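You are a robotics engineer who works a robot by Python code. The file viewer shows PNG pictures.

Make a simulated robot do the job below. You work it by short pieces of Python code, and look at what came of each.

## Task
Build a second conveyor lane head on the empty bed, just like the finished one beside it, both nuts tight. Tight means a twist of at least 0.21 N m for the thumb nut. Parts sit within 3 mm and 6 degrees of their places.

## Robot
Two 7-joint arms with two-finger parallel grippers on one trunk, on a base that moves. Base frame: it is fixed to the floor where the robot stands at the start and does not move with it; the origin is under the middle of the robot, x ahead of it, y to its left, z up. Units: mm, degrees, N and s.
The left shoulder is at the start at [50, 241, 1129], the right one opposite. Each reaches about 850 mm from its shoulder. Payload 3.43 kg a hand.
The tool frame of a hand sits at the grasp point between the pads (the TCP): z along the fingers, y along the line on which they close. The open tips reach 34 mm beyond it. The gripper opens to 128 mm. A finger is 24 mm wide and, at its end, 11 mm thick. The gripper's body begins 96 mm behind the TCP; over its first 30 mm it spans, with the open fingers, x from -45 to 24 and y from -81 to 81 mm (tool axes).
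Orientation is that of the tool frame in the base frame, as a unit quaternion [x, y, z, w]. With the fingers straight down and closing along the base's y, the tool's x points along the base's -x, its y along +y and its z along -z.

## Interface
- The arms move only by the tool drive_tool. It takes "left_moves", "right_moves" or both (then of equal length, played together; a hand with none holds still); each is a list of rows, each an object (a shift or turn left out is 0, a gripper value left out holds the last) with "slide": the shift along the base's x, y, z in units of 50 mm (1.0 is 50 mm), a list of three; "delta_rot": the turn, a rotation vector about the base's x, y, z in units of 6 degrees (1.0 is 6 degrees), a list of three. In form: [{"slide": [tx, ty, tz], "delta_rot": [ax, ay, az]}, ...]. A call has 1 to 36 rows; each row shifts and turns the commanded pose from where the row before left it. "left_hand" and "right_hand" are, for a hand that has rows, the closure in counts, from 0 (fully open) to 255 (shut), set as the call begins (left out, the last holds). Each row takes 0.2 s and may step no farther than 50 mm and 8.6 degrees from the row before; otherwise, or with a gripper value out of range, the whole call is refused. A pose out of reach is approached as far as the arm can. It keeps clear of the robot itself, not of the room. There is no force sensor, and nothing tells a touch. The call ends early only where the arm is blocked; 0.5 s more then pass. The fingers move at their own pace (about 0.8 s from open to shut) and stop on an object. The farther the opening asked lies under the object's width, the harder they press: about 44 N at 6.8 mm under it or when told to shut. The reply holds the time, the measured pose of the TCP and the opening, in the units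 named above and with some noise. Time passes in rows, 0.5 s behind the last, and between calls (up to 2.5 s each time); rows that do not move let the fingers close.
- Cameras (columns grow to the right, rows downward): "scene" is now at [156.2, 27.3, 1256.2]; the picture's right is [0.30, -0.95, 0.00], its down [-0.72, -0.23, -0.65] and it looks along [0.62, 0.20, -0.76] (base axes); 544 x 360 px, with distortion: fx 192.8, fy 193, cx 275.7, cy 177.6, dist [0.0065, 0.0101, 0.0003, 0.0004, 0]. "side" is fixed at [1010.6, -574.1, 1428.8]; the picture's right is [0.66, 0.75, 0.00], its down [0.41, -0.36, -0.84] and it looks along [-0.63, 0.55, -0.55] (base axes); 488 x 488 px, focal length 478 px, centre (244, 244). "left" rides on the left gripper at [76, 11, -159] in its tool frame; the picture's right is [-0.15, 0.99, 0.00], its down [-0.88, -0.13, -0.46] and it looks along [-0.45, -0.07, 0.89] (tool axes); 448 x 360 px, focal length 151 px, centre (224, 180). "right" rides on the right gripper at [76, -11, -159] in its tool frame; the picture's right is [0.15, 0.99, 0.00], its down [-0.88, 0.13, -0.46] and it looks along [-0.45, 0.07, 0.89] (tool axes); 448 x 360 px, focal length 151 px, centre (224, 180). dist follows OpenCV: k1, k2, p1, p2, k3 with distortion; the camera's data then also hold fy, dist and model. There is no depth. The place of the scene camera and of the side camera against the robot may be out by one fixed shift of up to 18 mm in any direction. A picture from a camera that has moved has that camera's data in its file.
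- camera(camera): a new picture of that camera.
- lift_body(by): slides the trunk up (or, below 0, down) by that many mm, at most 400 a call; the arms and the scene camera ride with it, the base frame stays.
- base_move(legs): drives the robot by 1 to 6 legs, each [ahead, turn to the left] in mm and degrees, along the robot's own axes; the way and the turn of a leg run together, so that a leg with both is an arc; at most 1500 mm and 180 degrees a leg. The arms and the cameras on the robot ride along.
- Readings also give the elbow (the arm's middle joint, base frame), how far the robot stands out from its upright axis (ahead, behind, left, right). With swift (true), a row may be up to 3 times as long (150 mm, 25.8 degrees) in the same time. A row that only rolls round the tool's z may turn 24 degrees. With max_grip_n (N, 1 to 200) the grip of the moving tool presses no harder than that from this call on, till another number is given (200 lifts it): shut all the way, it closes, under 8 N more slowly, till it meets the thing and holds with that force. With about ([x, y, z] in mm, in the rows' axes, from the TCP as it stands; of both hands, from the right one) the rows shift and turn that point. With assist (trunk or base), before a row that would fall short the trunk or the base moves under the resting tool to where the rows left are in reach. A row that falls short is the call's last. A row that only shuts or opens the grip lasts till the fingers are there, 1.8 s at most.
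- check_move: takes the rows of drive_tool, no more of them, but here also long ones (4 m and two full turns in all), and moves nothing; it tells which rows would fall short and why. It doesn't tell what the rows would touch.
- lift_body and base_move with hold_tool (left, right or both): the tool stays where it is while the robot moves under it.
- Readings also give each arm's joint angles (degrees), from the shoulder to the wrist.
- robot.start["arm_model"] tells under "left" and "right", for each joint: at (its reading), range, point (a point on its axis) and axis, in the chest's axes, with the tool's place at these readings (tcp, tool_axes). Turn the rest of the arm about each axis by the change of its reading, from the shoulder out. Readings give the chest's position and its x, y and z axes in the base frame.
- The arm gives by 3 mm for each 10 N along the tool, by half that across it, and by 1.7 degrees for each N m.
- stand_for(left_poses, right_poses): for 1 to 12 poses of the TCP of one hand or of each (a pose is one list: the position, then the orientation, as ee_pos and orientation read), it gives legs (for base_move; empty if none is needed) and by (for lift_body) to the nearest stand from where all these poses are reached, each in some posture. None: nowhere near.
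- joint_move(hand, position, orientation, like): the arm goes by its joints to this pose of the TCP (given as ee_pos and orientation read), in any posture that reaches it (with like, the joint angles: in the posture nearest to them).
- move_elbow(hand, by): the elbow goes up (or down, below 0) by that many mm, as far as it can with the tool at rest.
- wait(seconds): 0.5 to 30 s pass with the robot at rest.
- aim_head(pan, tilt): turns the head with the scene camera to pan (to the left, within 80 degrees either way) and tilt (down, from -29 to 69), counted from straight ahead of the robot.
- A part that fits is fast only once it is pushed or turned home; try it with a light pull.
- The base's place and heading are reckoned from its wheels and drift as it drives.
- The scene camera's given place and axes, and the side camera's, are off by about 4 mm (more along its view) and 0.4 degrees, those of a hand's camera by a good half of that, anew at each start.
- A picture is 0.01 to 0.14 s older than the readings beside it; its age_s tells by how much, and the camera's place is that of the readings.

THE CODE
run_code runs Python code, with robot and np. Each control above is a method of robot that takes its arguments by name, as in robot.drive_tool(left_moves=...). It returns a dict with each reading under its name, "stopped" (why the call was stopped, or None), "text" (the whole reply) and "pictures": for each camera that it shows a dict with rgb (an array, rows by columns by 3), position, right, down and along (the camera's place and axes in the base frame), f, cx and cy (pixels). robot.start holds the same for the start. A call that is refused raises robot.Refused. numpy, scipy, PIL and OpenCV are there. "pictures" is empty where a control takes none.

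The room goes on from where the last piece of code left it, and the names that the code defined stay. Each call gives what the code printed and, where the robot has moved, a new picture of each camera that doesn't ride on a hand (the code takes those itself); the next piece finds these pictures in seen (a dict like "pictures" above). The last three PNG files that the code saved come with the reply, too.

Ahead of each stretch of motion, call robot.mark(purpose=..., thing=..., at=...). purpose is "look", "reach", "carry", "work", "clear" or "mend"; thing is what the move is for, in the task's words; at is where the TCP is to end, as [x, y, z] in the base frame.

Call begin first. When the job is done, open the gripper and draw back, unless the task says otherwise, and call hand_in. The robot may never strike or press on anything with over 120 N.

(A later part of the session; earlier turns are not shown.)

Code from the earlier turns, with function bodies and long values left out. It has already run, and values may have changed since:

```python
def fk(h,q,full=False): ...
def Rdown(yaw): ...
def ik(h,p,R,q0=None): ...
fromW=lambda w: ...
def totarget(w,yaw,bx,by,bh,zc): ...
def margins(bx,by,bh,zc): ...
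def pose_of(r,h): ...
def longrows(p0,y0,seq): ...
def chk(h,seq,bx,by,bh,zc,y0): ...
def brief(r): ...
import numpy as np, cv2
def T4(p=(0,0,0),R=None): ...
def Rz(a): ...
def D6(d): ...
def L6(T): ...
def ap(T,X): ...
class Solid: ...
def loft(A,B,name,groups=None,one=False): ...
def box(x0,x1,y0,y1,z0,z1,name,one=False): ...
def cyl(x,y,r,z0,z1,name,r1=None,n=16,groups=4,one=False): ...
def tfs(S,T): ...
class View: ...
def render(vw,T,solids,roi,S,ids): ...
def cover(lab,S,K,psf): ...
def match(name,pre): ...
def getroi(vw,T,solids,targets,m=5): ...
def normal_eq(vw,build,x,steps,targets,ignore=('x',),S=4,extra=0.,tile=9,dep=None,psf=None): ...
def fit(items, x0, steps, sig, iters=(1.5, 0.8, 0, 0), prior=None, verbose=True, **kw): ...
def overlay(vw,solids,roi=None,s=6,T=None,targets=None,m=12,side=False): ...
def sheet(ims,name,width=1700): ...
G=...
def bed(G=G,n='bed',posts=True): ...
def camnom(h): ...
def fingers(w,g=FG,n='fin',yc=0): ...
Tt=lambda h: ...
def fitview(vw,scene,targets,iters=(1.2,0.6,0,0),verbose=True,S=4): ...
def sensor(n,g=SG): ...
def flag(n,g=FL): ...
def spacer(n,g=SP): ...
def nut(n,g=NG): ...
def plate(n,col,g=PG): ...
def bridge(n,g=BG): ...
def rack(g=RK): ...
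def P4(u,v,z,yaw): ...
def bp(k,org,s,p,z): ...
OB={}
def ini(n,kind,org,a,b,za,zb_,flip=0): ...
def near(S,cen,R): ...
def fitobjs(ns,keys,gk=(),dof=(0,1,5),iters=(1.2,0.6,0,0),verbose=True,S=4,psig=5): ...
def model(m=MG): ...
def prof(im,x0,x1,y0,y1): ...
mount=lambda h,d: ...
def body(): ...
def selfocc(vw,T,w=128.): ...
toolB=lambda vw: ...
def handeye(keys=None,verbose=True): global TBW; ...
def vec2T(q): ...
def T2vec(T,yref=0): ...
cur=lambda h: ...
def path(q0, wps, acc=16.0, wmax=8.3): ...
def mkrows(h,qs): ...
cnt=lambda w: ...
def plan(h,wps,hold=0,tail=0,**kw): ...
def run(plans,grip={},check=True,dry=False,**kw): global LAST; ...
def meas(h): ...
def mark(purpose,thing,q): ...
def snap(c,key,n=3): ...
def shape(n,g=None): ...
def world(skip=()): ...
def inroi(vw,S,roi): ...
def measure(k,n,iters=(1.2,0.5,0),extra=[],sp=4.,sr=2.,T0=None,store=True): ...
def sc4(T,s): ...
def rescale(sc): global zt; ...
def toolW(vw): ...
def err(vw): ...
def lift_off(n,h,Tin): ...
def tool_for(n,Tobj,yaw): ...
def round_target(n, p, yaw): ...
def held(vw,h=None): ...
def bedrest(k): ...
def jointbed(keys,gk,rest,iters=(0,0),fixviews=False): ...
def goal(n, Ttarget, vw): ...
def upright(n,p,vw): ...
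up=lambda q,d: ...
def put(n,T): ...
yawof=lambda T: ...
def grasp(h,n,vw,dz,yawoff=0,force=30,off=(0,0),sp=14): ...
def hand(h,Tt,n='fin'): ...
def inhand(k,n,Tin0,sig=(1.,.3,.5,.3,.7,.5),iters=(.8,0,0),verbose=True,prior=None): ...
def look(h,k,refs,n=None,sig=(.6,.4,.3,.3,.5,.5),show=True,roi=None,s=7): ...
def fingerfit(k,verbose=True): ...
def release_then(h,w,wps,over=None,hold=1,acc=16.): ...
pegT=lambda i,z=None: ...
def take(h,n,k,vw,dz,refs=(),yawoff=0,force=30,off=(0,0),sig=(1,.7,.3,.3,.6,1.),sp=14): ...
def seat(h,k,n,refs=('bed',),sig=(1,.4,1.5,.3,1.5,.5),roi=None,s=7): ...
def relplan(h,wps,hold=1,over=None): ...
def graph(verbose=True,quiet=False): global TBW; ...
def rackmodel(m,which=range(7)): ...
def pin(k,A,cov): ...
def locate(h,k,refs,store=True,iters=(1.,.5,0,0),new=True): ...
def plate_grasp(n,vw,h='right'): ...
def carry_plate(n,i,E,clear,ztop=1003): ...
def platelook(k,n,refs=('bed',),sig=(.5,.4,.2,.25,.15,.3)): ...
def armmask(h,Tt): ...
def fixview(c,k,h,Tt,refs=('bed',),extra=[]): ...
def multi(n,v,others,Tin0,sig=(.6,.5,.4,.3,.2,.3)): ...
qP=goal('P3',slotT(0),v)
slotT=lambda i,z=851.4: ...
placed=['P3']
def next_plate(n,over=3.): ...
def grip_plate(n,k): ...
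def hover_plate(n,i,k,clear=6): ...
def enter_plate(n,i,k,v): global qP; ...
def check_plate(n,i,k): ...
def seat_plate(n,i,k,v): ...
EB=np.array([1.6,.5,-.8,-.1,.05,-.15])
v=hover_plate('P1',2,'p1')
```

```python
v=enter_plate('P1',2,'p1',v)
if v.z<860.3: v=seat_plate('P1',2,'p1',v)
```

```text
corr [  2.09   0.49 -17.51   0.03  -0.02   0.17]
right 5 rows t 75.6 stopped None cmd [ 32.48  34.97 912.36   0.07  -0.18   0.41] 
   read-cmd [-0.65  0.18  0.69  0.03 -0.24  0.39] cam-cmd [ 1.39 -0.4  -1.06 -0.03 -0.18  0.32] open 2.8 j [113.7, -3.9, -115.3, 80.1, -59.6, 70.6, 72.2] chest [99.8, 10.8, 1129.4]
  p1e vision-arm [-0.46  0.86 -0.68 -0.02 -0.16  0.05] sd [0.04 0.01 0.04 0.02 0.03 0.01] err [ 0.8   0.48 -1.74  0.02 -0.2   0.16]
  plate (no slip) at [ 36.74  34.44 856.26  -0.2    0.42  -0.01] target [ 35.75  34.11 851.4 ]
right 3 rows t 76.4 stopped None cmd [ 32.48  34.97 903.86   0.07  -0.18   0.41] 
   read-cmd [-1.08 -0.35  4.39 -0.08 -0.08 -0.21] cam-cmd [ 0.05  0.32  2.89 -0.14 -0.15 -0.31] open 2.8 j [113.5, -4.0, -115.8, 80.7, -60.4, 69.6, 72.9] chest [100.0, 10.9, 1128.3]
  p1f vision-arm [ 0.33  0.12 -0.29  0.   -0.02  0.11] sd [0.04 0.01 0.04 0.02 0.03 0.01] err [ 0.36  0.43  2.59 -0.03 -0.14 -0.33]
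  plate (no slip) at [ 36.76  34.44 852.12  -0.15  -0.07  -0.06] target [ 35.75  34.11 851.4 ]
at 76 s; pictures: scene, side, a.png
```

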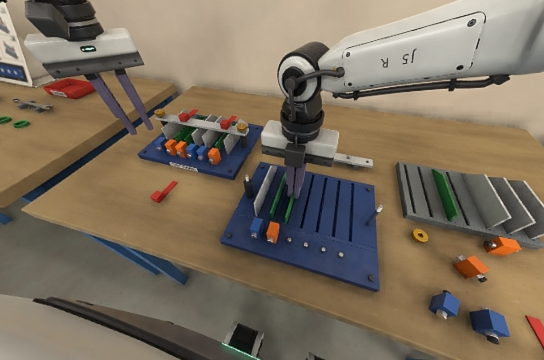

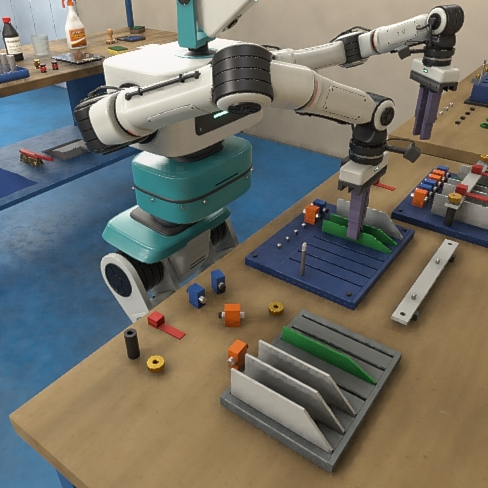

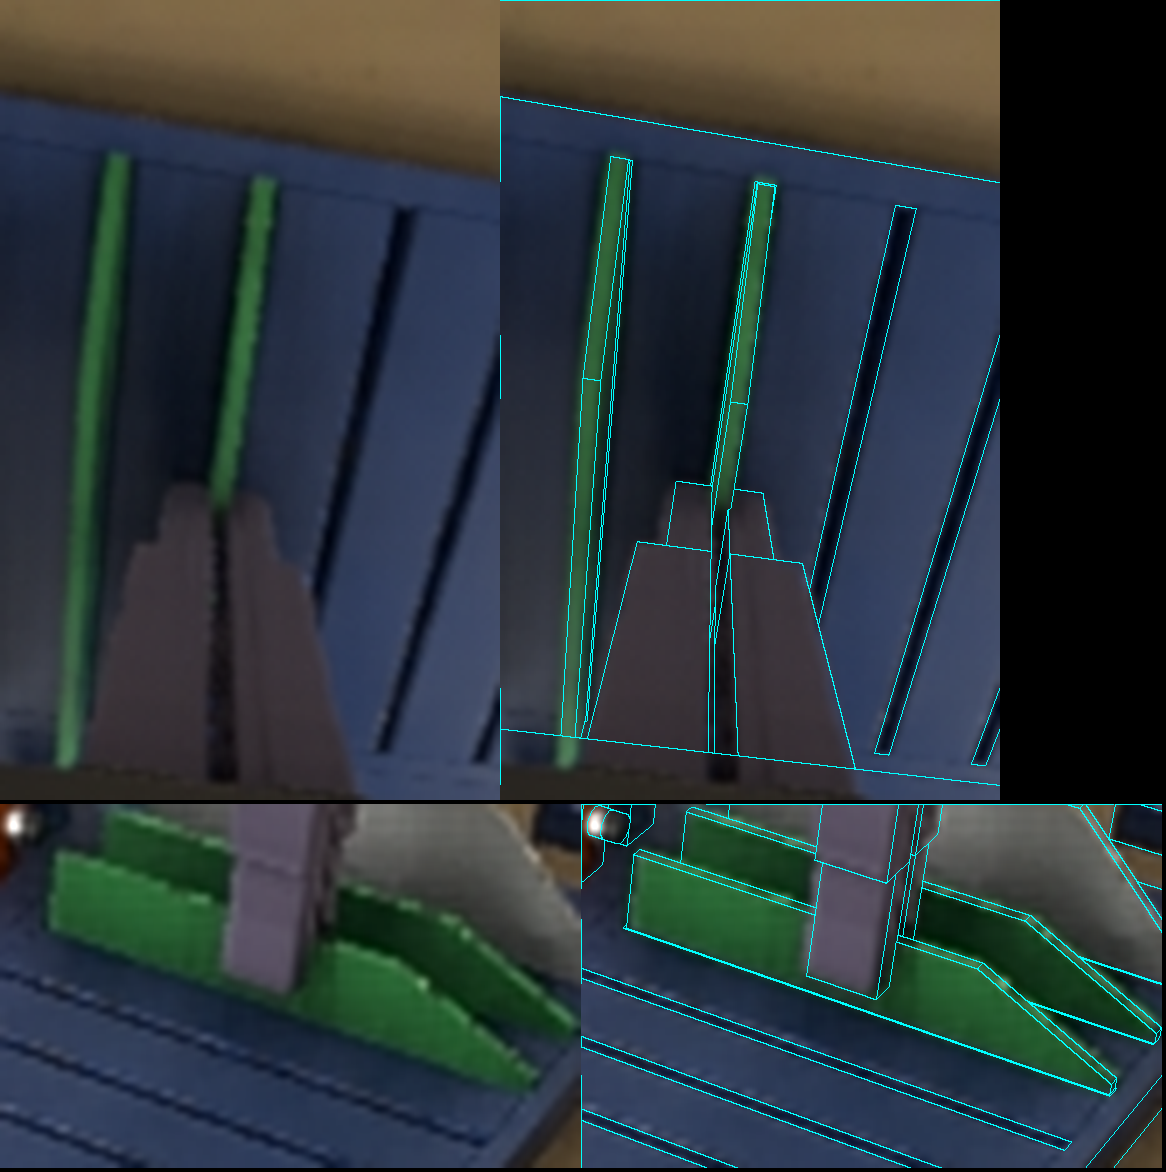

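```python
slotT=lambda i,z=851.5:P4(35.9,(3-i)*G['pitch'],z,0)
put('P1',slotT(2)@T4([.6,.2,0])); OB['P0']['T']=slotT(1)@T4([.6,.2,0]); placed.append('P1'); EB=np.array([.6,.3,-.8,0,0,-.15]); ER=np.array([1.5,.2,-.6,.05,0,0])
r=next_plate('P4'); v=grip_plate('P4','p4'); v=hover_plate('P4',3,'p4',clear=5)
```

```text
right 19 rows t 80.7 stopped None cmd [ 140.72 -373.06  906.6    -0.05    0.      0.  ] 
   read-cmd [ 0.24  0.45 -0.64  0.15 -0.06 -0.05] cam-cmd [ 1.77  0.05 -2.31 -0.03 -0.02  0.08] open 21.8 j [112.8, 44.1, -125.2, 75.8, -69.1, 76.5, 23.4] chest [99.8, 11.0, 1129.3]
  p4a vision-arm [-1.43  0.45  1.1  -0.09 -0.02  0.09] sd [0.03 0.01 0.05 0.01 0.02 0.01] err [ 0.33  0.57 -1.21  0.05 -0.12  0.07]
  tool [ 141.05 -372.49  905.39    0.     -0.12    0.07] shift -0.3694586015367918
right 4 rows t 82.2 stopped None cmd [ 140.72 -373.43  906.6    -0.05   -0.     -0.  ] 
   read-cmd [ 0.29  0.61 -0.14  0.15  0.05 -0.07] cam-cmd [ 1.77 -1.68 -0.46 -0.04  0.   -0.02] open 3.5 j [112.7, 44.2, -125.2, 75.7, -69.1, 76.5, 23.2] chest [99.8, 11.0, 1129.3]
  p4b vision-arm [-1.38  1.82 -0.56 -0.12  0.02  0.07] sd [0.04 0.02 0.08 0.02 0.03 0.01] err [ 0.4   0.23 -1.02  0.03 -0.11 -0.01]
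  expected [ 6.09  0.15 54.38] [0.11 0.01 0.02]
 fit [-0.8  -0.17  0.19  0.12  0.03  0.03] sd [0.24 0.07 0.18 0.07 0.15 0.08] last 0.08 [(3.5, 959)]
 in hand P4 [ 5.27  0.76 54.19] rot [ 0.22  0.04 -0.12]
right 18 rows t 86.2 stopped None cmd [ 29.99   0.65 921.78   0.12  -0.22   0.11] 
   read-cmd [ 0.34 -0.85  0.6  -0.01  0.27 -0.18] cam-cmd [ 0.7  -0.39 -0.42 -0.12  0.24  0.02] open 3.5 j [117.3, 2.3, -116.9, 87.7, -59.4, 68.5, 72.1] chest [99.6, 11.8, 1128.9]
  p4c vision-arm [ 0.75  0.19 -0.44  0.14 -0.14  0.05] sd [0.03 0.02 0.03 0.02 0.03 0.01] err [ 1.34 -0.31 -0.85 -0.06  0.38 -0.12]
 fit [ 0.16  0.16  1.58  0.06 -0.14 -0.06] sd [0.09 0.04 0.09 0.05 0.08 0.04] last 0.47 [(3.4, 987), (6.9, 414), (5.5, 1221)]
  multi: in hand [ 5.5   0.57 52.61] [ 0.28 -0.1  -0.17] at [ 36.83  -0.08 868.32   0.44  -0.1   -0.12]
  target [ 35.9   0.  851.5]
at 86 s; pictures: scene, side, a.png
```

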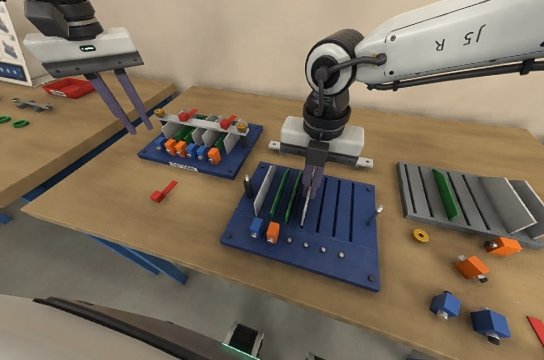

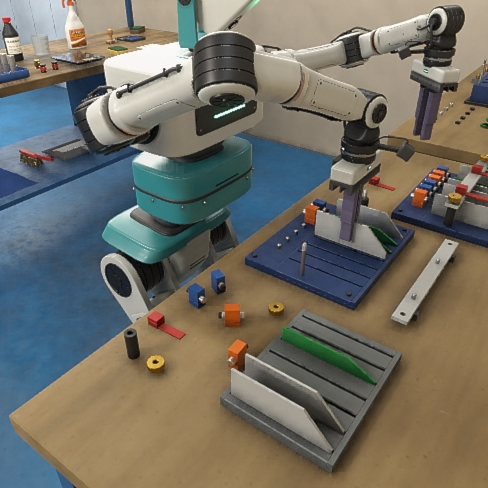

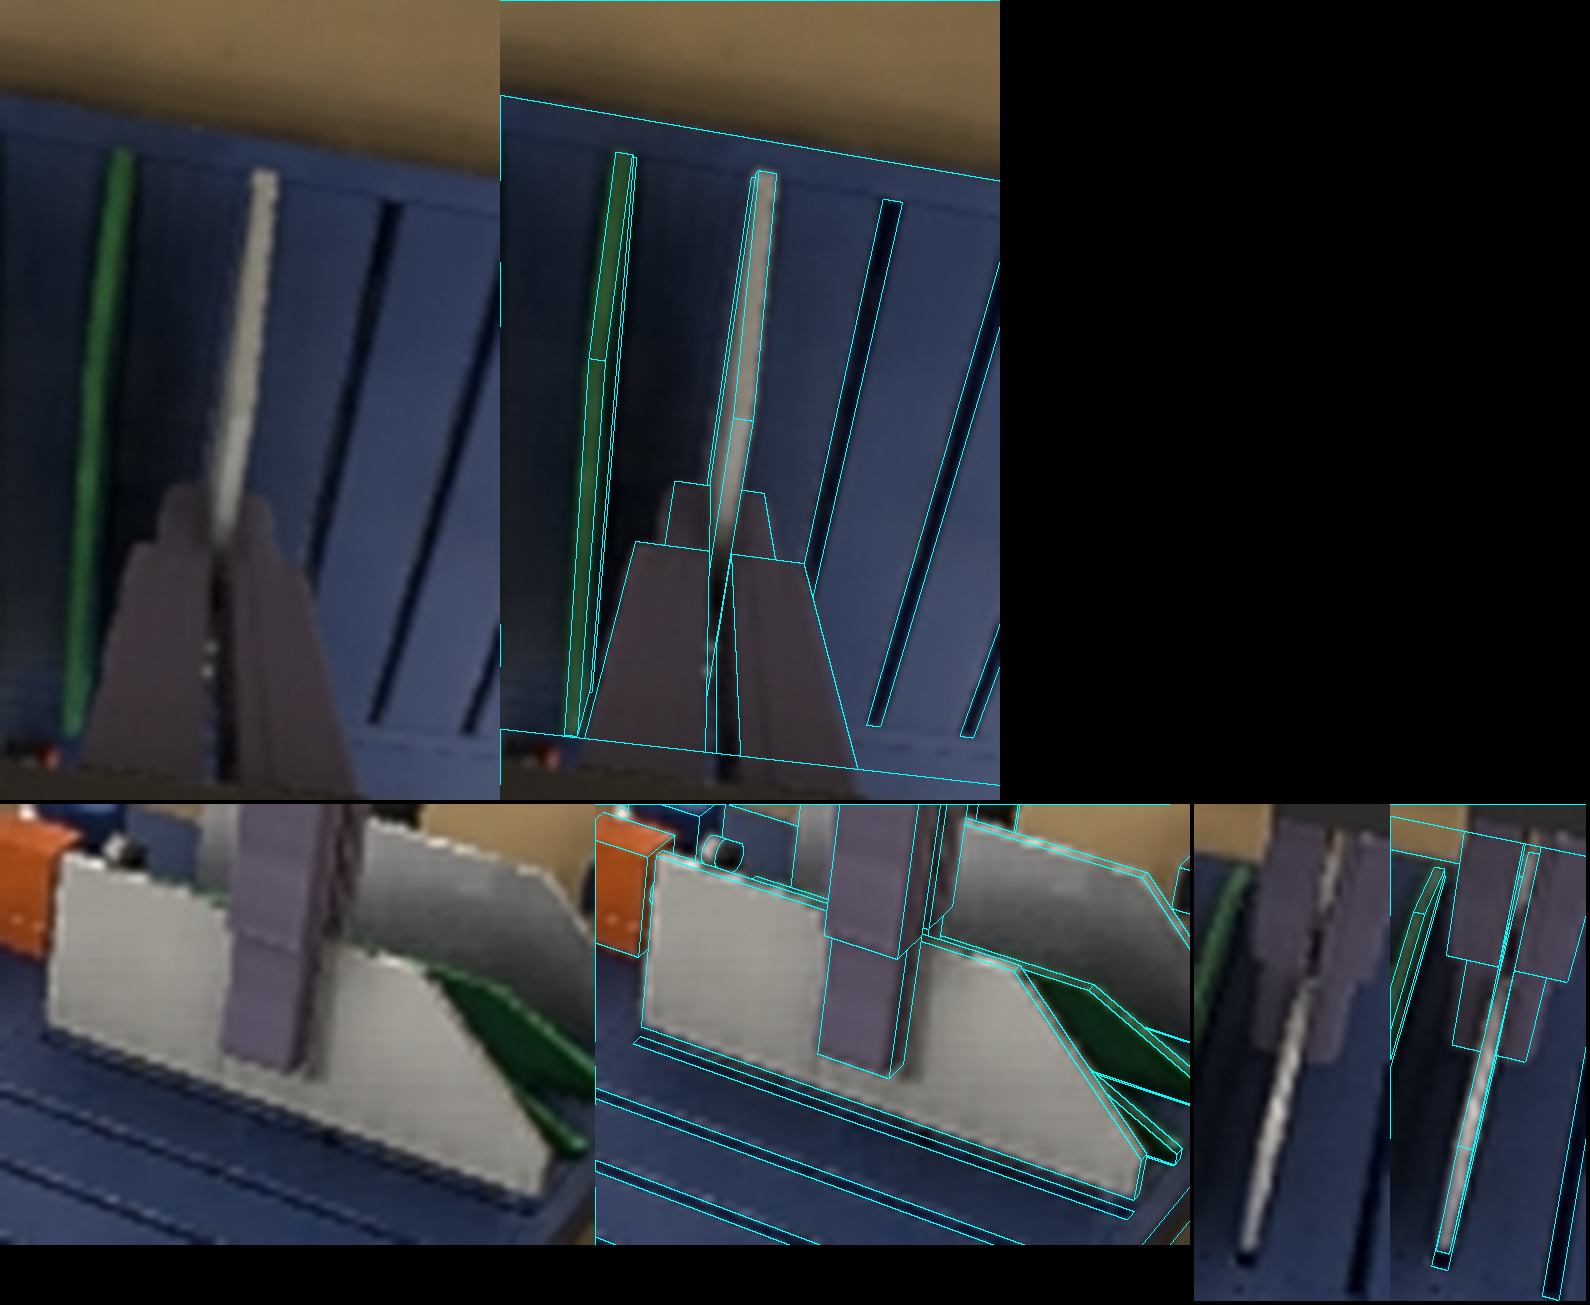

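```python
slotT=lambda i,z=852.3:P4(35.9,(3-i)*G['pitch']+.1,z,0)
v=enter_plate('P4',3,'p4',v)
if v.z<861: v=seat_plate('P4',3,'p4',v)
```

```text
corr [ -0.84   0.57 -16.02   0.12  -0.44   0.1 ]
right 4 rows t 87.2 stopped None cmd [ 29.15   1.22 911.77   0.24  -0.65   0.22] 
   read-cmd [ 0.34 -0.11 -0.69 -0.25 -0.15  0.28] cam-cmd [ 0.87 -0.01 -0.93 -0.19 -0.05  0.23] open 3.5 j [116.2, 1.2, -117.6, 87.0, -59.8, 68.2, 72.3] chest [99.6, 11.7, 1128.9]
  p4e vision-arm [ 0.37  0.44 -0.64  0.12 -0.08  0.  ] sd [0.03 0.01 0.02 0.02 0.03 0.01] err [ 1.17  0.32 -1.58 -0.18  0.07  0.15]
  plate (no slip) at [ 35.49   0.44 857.55  -0.31   0.27  -0.12] target [ 35.9   0.1 852.3]
right 3 rows t 88.2 stopped None cmd [ 29.15   1.22 903.27   0.24  -0.65   0.22] 
   read-cmd [ 0.51  1.07  2.71 -0.13 -0.08 -0.08] cam-cmd [ 1.04  0.05  2.92 -0.13  0.01 -0.09] open 3.5 j [115.8, 1.1, -118.0, 87.3, -60.5, 67.4, 72.7] chest [99.2, 11.6, 1129.0]
  p4f vision-arm [ 0.65  0.25 -1.3   0.17 -0.08 -0.06] sd [0.03 0.01 0.02 0.02 0.02 0.01] err [ 1.63  0.17  1.62 -0.19  0.19 -0.17]
  plate (no slip) at [ 36.24   0.4  852.28  -0.19  -0.05  -0.12] target [ 35.9   0.1 852.3]
at 88 s; pictures: scene, side, a.png
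```

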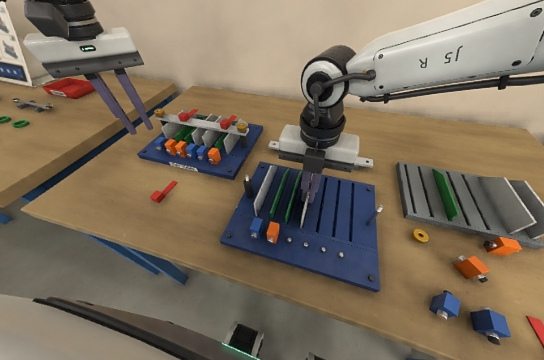

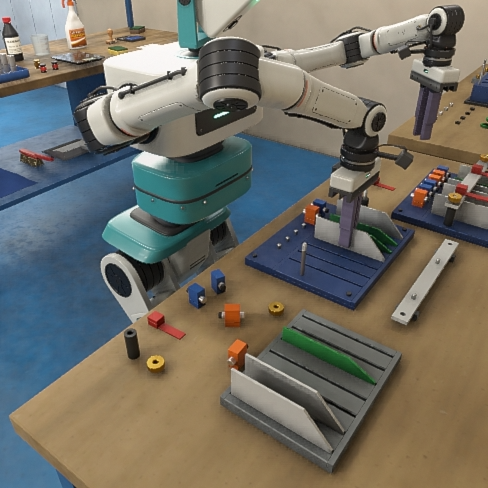

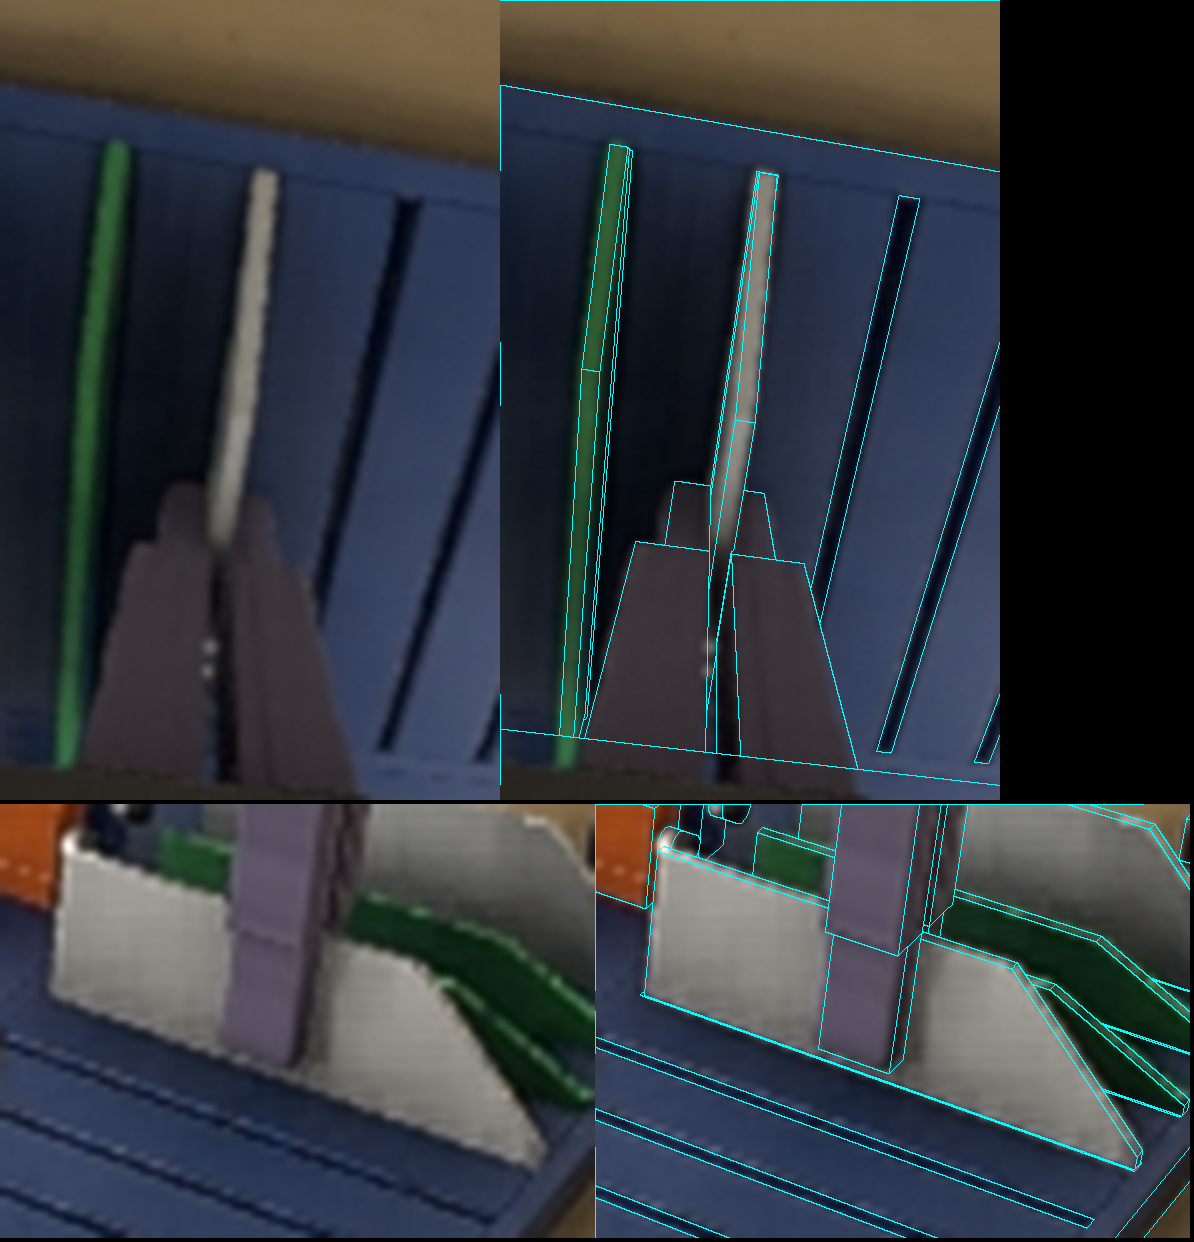

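```python
put('P4',slotT(3,852)@T4([.2,.1,0])); placed.append('P4'); EB=np.array([1.,0,-1.,-.1,.1,-.05]); ER=np.array([.8,.4,-.9,.05,0,0])
for p in('P3','P0','P1'): OB[p]['T'][2,3]=852
r=next_plate('P5'); v=grip_plate('P5','p5'); v=hover_plate('P5',4,'p5',clear=3.5)
```

```text
right 19 rows t 92.6 stopped None cmd [ 141.42 -407.17  906.9    -0.05    0.      0.  ] 
   read-cmd [ 1.23 -2.95  1.19  0.04  0.07  0.05] cam-cmd [ 2.17 -3.4  -0.25  0.01 -0.1   0.1 ] open 22.3 j [110.9, 47.1, -122.5, 72.0, -71.0, 78.9, 18.1] chest [99.2, 11.6, 1129.8]
  p5a vision-arm [-0.54  1.42  0.24  0.03 -0.25  0.11] sd [0.04 0.02 0.09 0.02 0.03 0.02] err [ 1.44 -2.   -0.01  0.12 -0.07 -0.15]
  tool [ 142.86 -409.17  906.89    0.07   -0.07   -0.15] shift 2.404863480425149
right 4 rows t 93.8 stopped None cmd [ 141.42 -404.77  906.9    -0.05   -0.     -0.  ] 
   read-cmd [ 1.95 -1.73  0.59  0.04 -0.05  0.06] cam-cmd [ 2.   -1.87 -0.1   0.12 -0.21  0.05] open 3.0 j [111.0, 46.9, -122.5, 72.4, -71.2, 78.9, 18.8] chest [99.3, 11.5, 1129.8]
  p5b vision-arm [-0.21  0.28 -0.14  0.09 -0.32 -0.05] sd [0.04 0.02 0.08 0.02 0.03 0.01] err [ 1.53 -1.67 -0.24  0.06 -0.12 -0.28]
  expected [ 4.    0.82 55.48] [ 0.12  0.28 -0.01]
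 fit [-1.04 -0.15  0.15  0.07  0.04  0.06] sd [0.26 0.07 0.18 0.07 0.15 0.08] last 0.13 [(3.6, 923)]
 in hand P5 [ 2.94  0.76 55.33] rot [ 0.17  0.32 -0.09]
right 18 rows t 97.8 stopped None cmd [ 31.65 -33.09 922.41   0.19  -0.27  -0.27] 
   read-cmd [-0.75 -0.99  0.29 -0.2   0.22  0.33] cam-cmd [ 1.42  0.47 -0.46 -0.12  0.17  0.28] open 2.9 j [115.5, 9.1, -114.7, 92.5, -64.2, 70.6, 72.6] chest [99.2, 11.7, 1129.7]
  p5c vision-arm [-0.48 -0.82 -0.58  0.12  0.06 -0.01] sd [0.03 0.01 0.03 0.01 0.03 0.01] err [ 0.99 -0.44 -1.05 -0.12  0.29  0.35]
 fit [ 0.05  0.21  0.69 -0.02 -0.34 -0.11] sd [0.08 0.04 0.09 0.07 0.08 0.04] last 0.22 [(3.6, 939), (6.2, 480), (5.0, 1229)]
  multi: in hand [ 3.17  0.57 54.64] [ 0.14 -0.02 -0.2 ] at [ 35.74 -34.08 866.72   0.16   0.06  -0.14]
  target [ 35.9  -34.01 852.3 ]
at 98 s; pictures: scene, side, a.png
```

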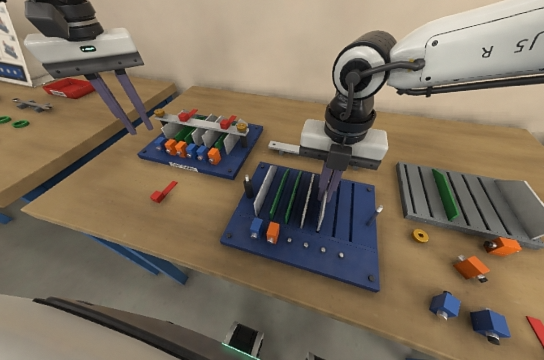

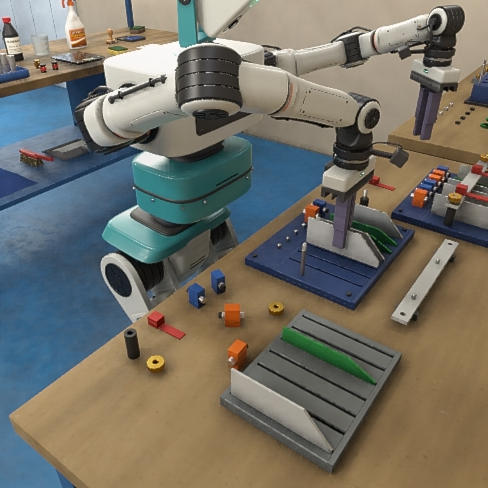

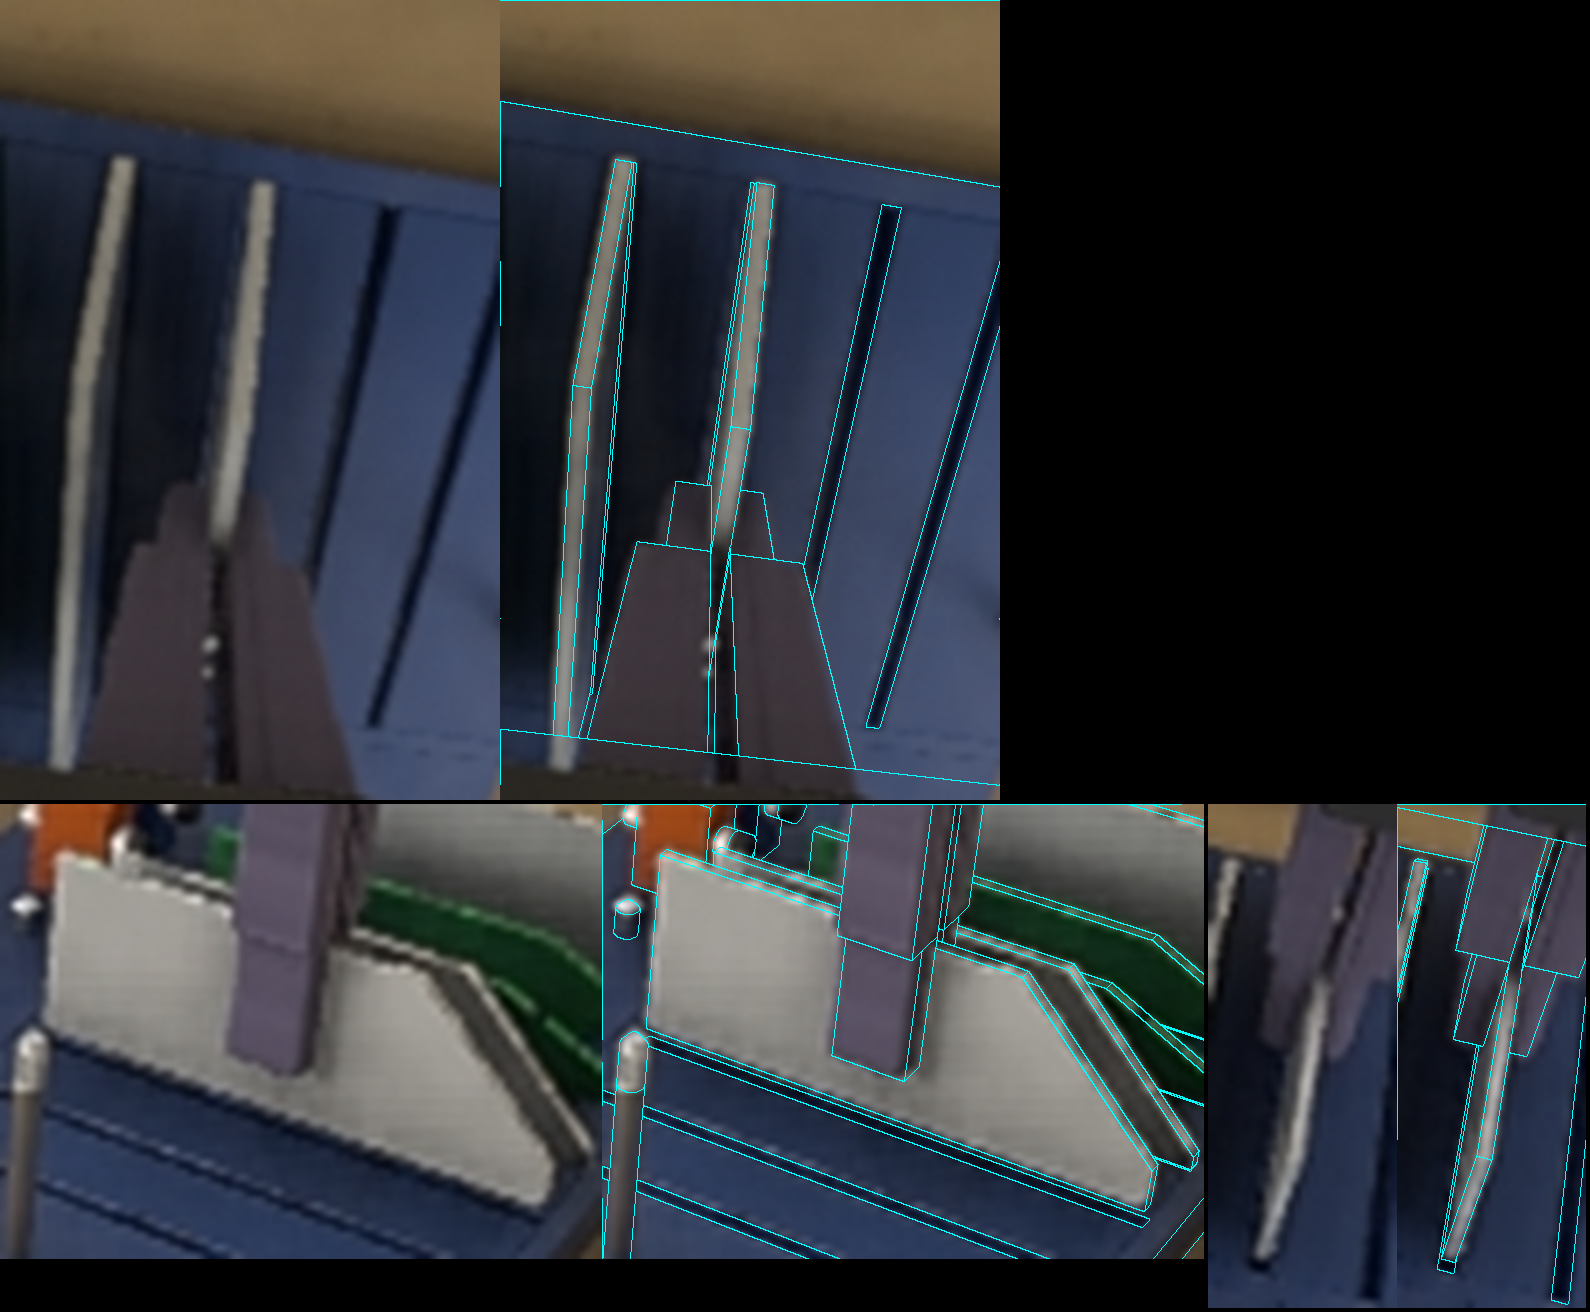

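```python
def enter_plate(n,i,k,v):
    global qP
    qP=goal(n,slotT(i),v); c=cur('right'); print('  corr',qP-c); h0=c[2]-qP[2]
    r=run({'right':plan('right',[(up(qP,min(h0-1,13.5)),3,1),(up(qP,5.5),3)])})
    return check_plate(n,i,k+'e')
v=enter_plate('P5',4,'p5',v)
if v.z<861: v=seat_plate('P5',4,'p5',v)
```

```text
corr [  0.11   0.22 -14.43   0.14  -0.16  -0.06]
right 4 rows t 98.9 stopped None cmd [ 31.76 -32.87 913.49   0.33  -0.43  -0.33] 
   read-cmd [-0.56 -0.77  0.12  0.02  0.21 -0.17] cam-cmd [ 0.44 -0.56  1.13 -0.01  0.06 -0.27] open 2.9 j [115.0, 8.7, -115.4, 92.8, -65.4, 69.6, 73.2] chest [98.9, 11.5, 1129.8]
  p5e vision-arm [ 0.77  0.61 -0.72  0.18  0.04  0.01] sd [0.03 0.01 0.03 0.01 0.03 0.01] err [ 1.25 -0.09  0.41 -0.    0.24 -0.22]
  plate (no slip) at [ 36.71 -33.7  859.3   -0.05  -0.57   0.12] target [ 35.9  -34.01 852.3 ]
right 3 rows t 99.7 stopped None cmd [ 31.76 -32.87 905.49   0.33  -0.43  -0.33] 
   read-cmd [ 0.08 -0.2   1.02 -0.1   0.14  0.3 ] cam-cmd [ 1.98 -0.47  1.26 -0.07  0.12  0.23] open 2.9 j [114.0, 8.6, -115.7, 92.5, -65.6, 69.2, 72.9] chest [99.1, 11.6, 1129.8]
  p5f vision-arm [-0.46  0.45  0.1   0.24  0.19  0.06] sd [0.03 0.01 0.02 0.01 0.02 0.01] err [ 1.67 -0.21  1.36 -0.01  0.36  0.42]
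  plate (no slip) at [ 36.51 -33.7  852.2    0.07   0.07   0.11] target [ 35.9  -34.01 852.3 ]
at 100 s; pictures: scene, side, a.png
```

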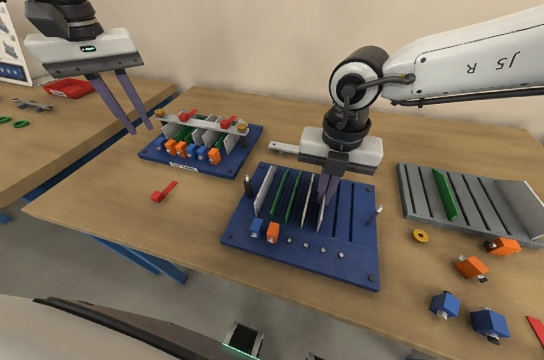

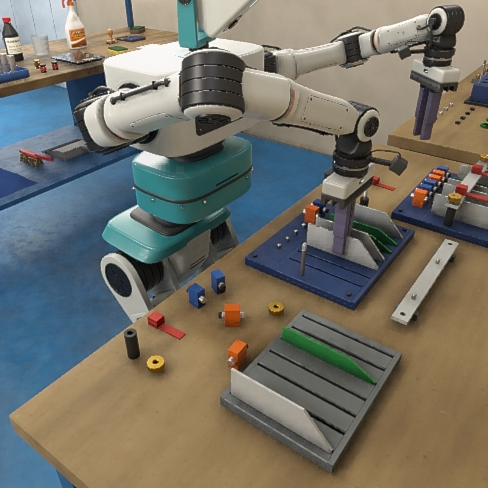

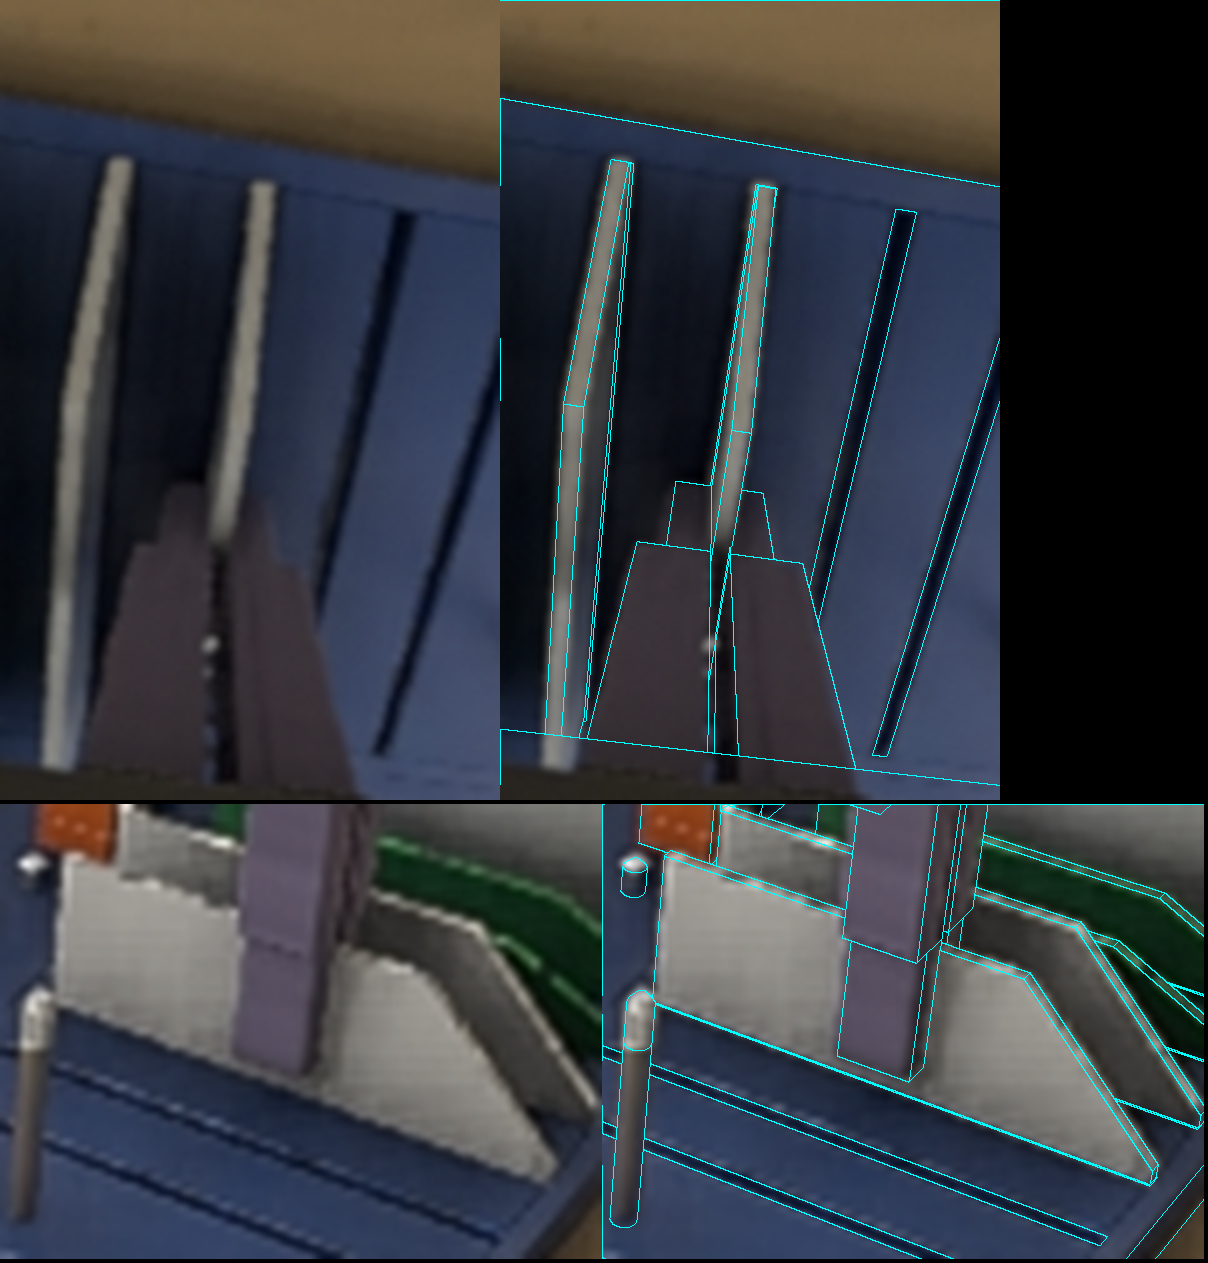

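```python
put('P5',slotT(4,852)@T4([.4,.1,0])); placed.append('P5'); EB=np.array([1.1,-.3,-.8,-.1,.25,.1]); ER=np.array([1.3,-.4,-.5,.05,0,0])
r=next_plate('P2',over=2); v=grip_plate('P2','p2'); v=hover_plate('P2',5,'p2',clear=3.5)
```

```text
right 16 rows t 103.3 stopped None cmd [ 140.92 -304.64  906.5    -0.05    0.      0.  ] 
   read-cmd [ 0.49 -0.88  1.21 -0.07 -0.05  0.06] cam-cmd [ 2.11 -1.01 -0.2  -0.08 -0.02  0.21] open 22.0 j [111.0, 38.2, -121.3, 78.6, -69.8, 76.5, 32.9] chest [99.2, 11.7, 1129.9]
  p2a vision-arm [-0.37  1.06 -0.84  0.28 -0.19 -0.02] sd [0.02 0.03 0.02 0.01 0.03 0.01] err [ 1.58 -0.17 -1.04 -0.11  0.26  0.02]
  tool [ 142.5  -304.81  905.46   -0.16    0.26    0.02] shift -0.23190040056630323
right 4 rows t 105.1 stopped None cmd [ 140.92 -304.87  906.5    -0.05   -0.     -0.  ] 
   read-cmd [-0.74 -0.68  0.91  0.04 -0.15  0.19] cam-cmd [ 2.35 -0.78  0.87  0.01 -0.14  0.24] open 2.6 j [111.0, 38.2, -121.3, 78.6, -69.9, 76.6, 32.7] chest [99.2, 11.6, 1129.9]
  p2b vision-arm [-0.7   0.56 -1.37  0.29 -0.26  0.01] sd [0.02 0.03 0.03 0.02 0.03 0.01] err [ 1.45 -0.44 -0.5   0.02  0.15 -0.01]
  expected [ 4.84  0.46 54.8 ] [-0.15  0.01  0.03]
 fit [ 0.69  0.31  0.01  0.02 -0.01  0.17] sd [0.47 0.1  0.2  0.1  0.15 0.1 ] last 0.04 [(3.0, 781)]
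 in hand P2 [ 5.53  0.34 54.79] rot [0.12 0.01 0.02]
right 15 rows t 108.5 stopped None cmd [ 29.26 -67.37 921.69   0.08  -0.37  -0.11] 
   read-cmd [-0.82 -1.74  0.95 -0.21 -0.13  0.22] cam-cmd [ 0.83 -1.63  0.3  -0.23 -0.03  0.08] open 2.6 j [117.3, 14.5, -116.8, 97.5, -64.7, 69.6, 71.4] chest [99.2, 11.7, 1129.7]
  p2c vision-arm [0.06 0.5  0.03 0.12 0.11 0.03] sd [0.04 0.02 0.05 0.01 0.03 0.01] err [ 0.99 -1.22  0.33 -0.2   0.08  0.19]
 fit [-1.18 -0.2   0.38  0.02 -0.42 -0.25] sd [0.17 0.06 0.11 0.1  0.12 0.06] last 0.28 [(2.3, 803), (4.1, 408), (3.9, 1122)]
  multi: in hand [ 4.49  0.53 54.41] [ 0.14 -0.41 -0.24] at [ 34.65 -69.4  867.6   -0.15  -0.33  -0.35]
  target [ 35.9  -68.12 852.3 ]
at 109 s; pictures: scene, side, a.png
```

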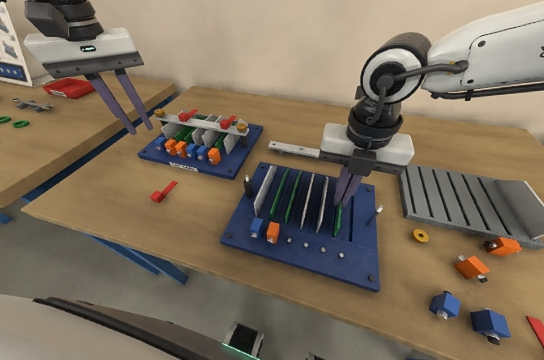

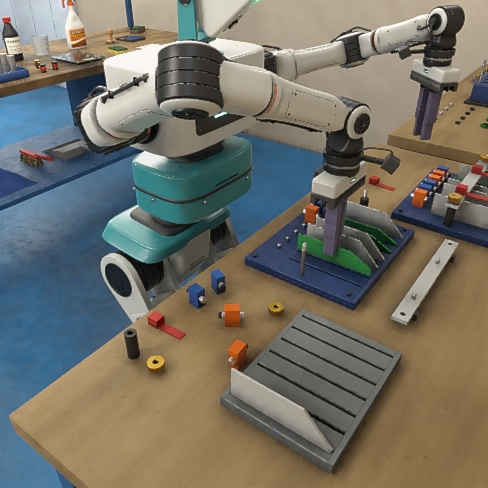

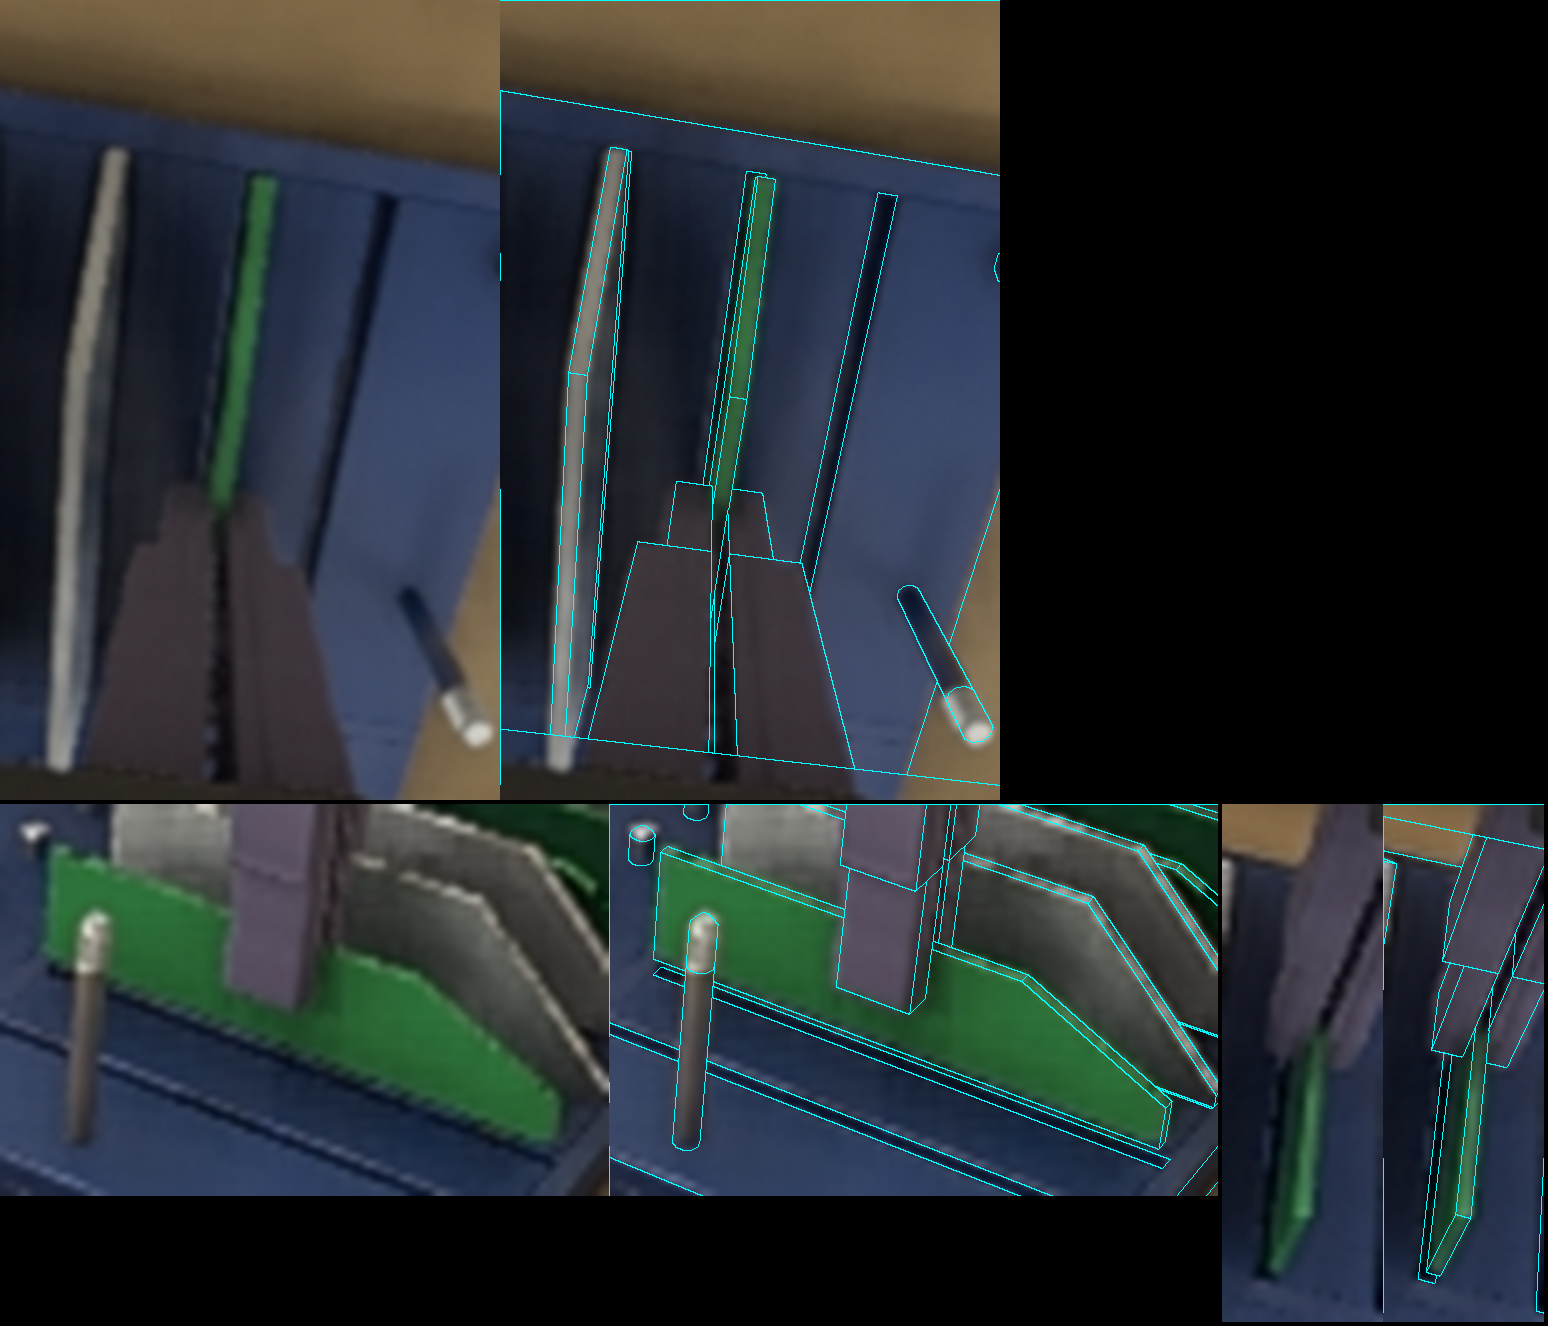

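```python
v=enter_plate('P2',5,'p2',v)
if v.z<861: v=seat_plate('P2',5,'p2',v)
```

```text
corr [  1.56   1.11 -15.27   0.35   0.15   0.33]
right 4 rows t 109.6 stopped None cmd [ 30.82 -66.26 911.92   0.44  -0.22   0.22] 
   read-cmd [-2.61 -1.57 -0.78 -0.33 -0.28 -0.11] cam-cmd [ 0.75 -1.32 -0.03 -0.13 -0.29 -0.19] open 2.6 j [116.2, 13.9, -117.4, 97.2, -65.6, 68.8, 71.4] chest [99.3, 11.6, 1129.6]
  p2e vision-arm [-0.45  0.59  0.46  0.09  0.15 -0.01] sd [0.03 0.02 0.04 0.01 0.02 0.01] err [ 0.41 -0.81  0.44 -0.14 -0.19 -0.04]
  plate (no slip) at [ 35.55 -67.97 857.93  -0.27  -0.23   0.06] target [ 35.9  -68.12 852.3 ]
right 3 rows t 110.4 stopped None cmd [ 30.82 -66.26 903.92   0.44  -0.22   0.22] 
   read-cmd [ 0.58 -1.08  2.72 -0.33 -0.27  0.  ] cam-cmd [ 1.95 -0.36  2.93 -0.15 -0.38 -0.09] open 2.6 j [115.5, 13.6, -117.7, 96.8, -66.1, 68.4, 71.4] chest [99.0, 11.4, 1129.8]
  p2f vision-arm [-0.46 -0.06 -0.53  0.12  0.06  0.  ] sd [0.03 0.02 0.04 0.01 0.02 0.01] err [ 1.53 -0.51  2.41 -0.15 -0.25 -0.02]
  plate (no slip) at [ 36.65 -67.73 851.9   -0.33  -0.21   0.05] target [ 35.9  -68.12 852.3 ]
at 110 s; pictures: scene, side, a.png
```

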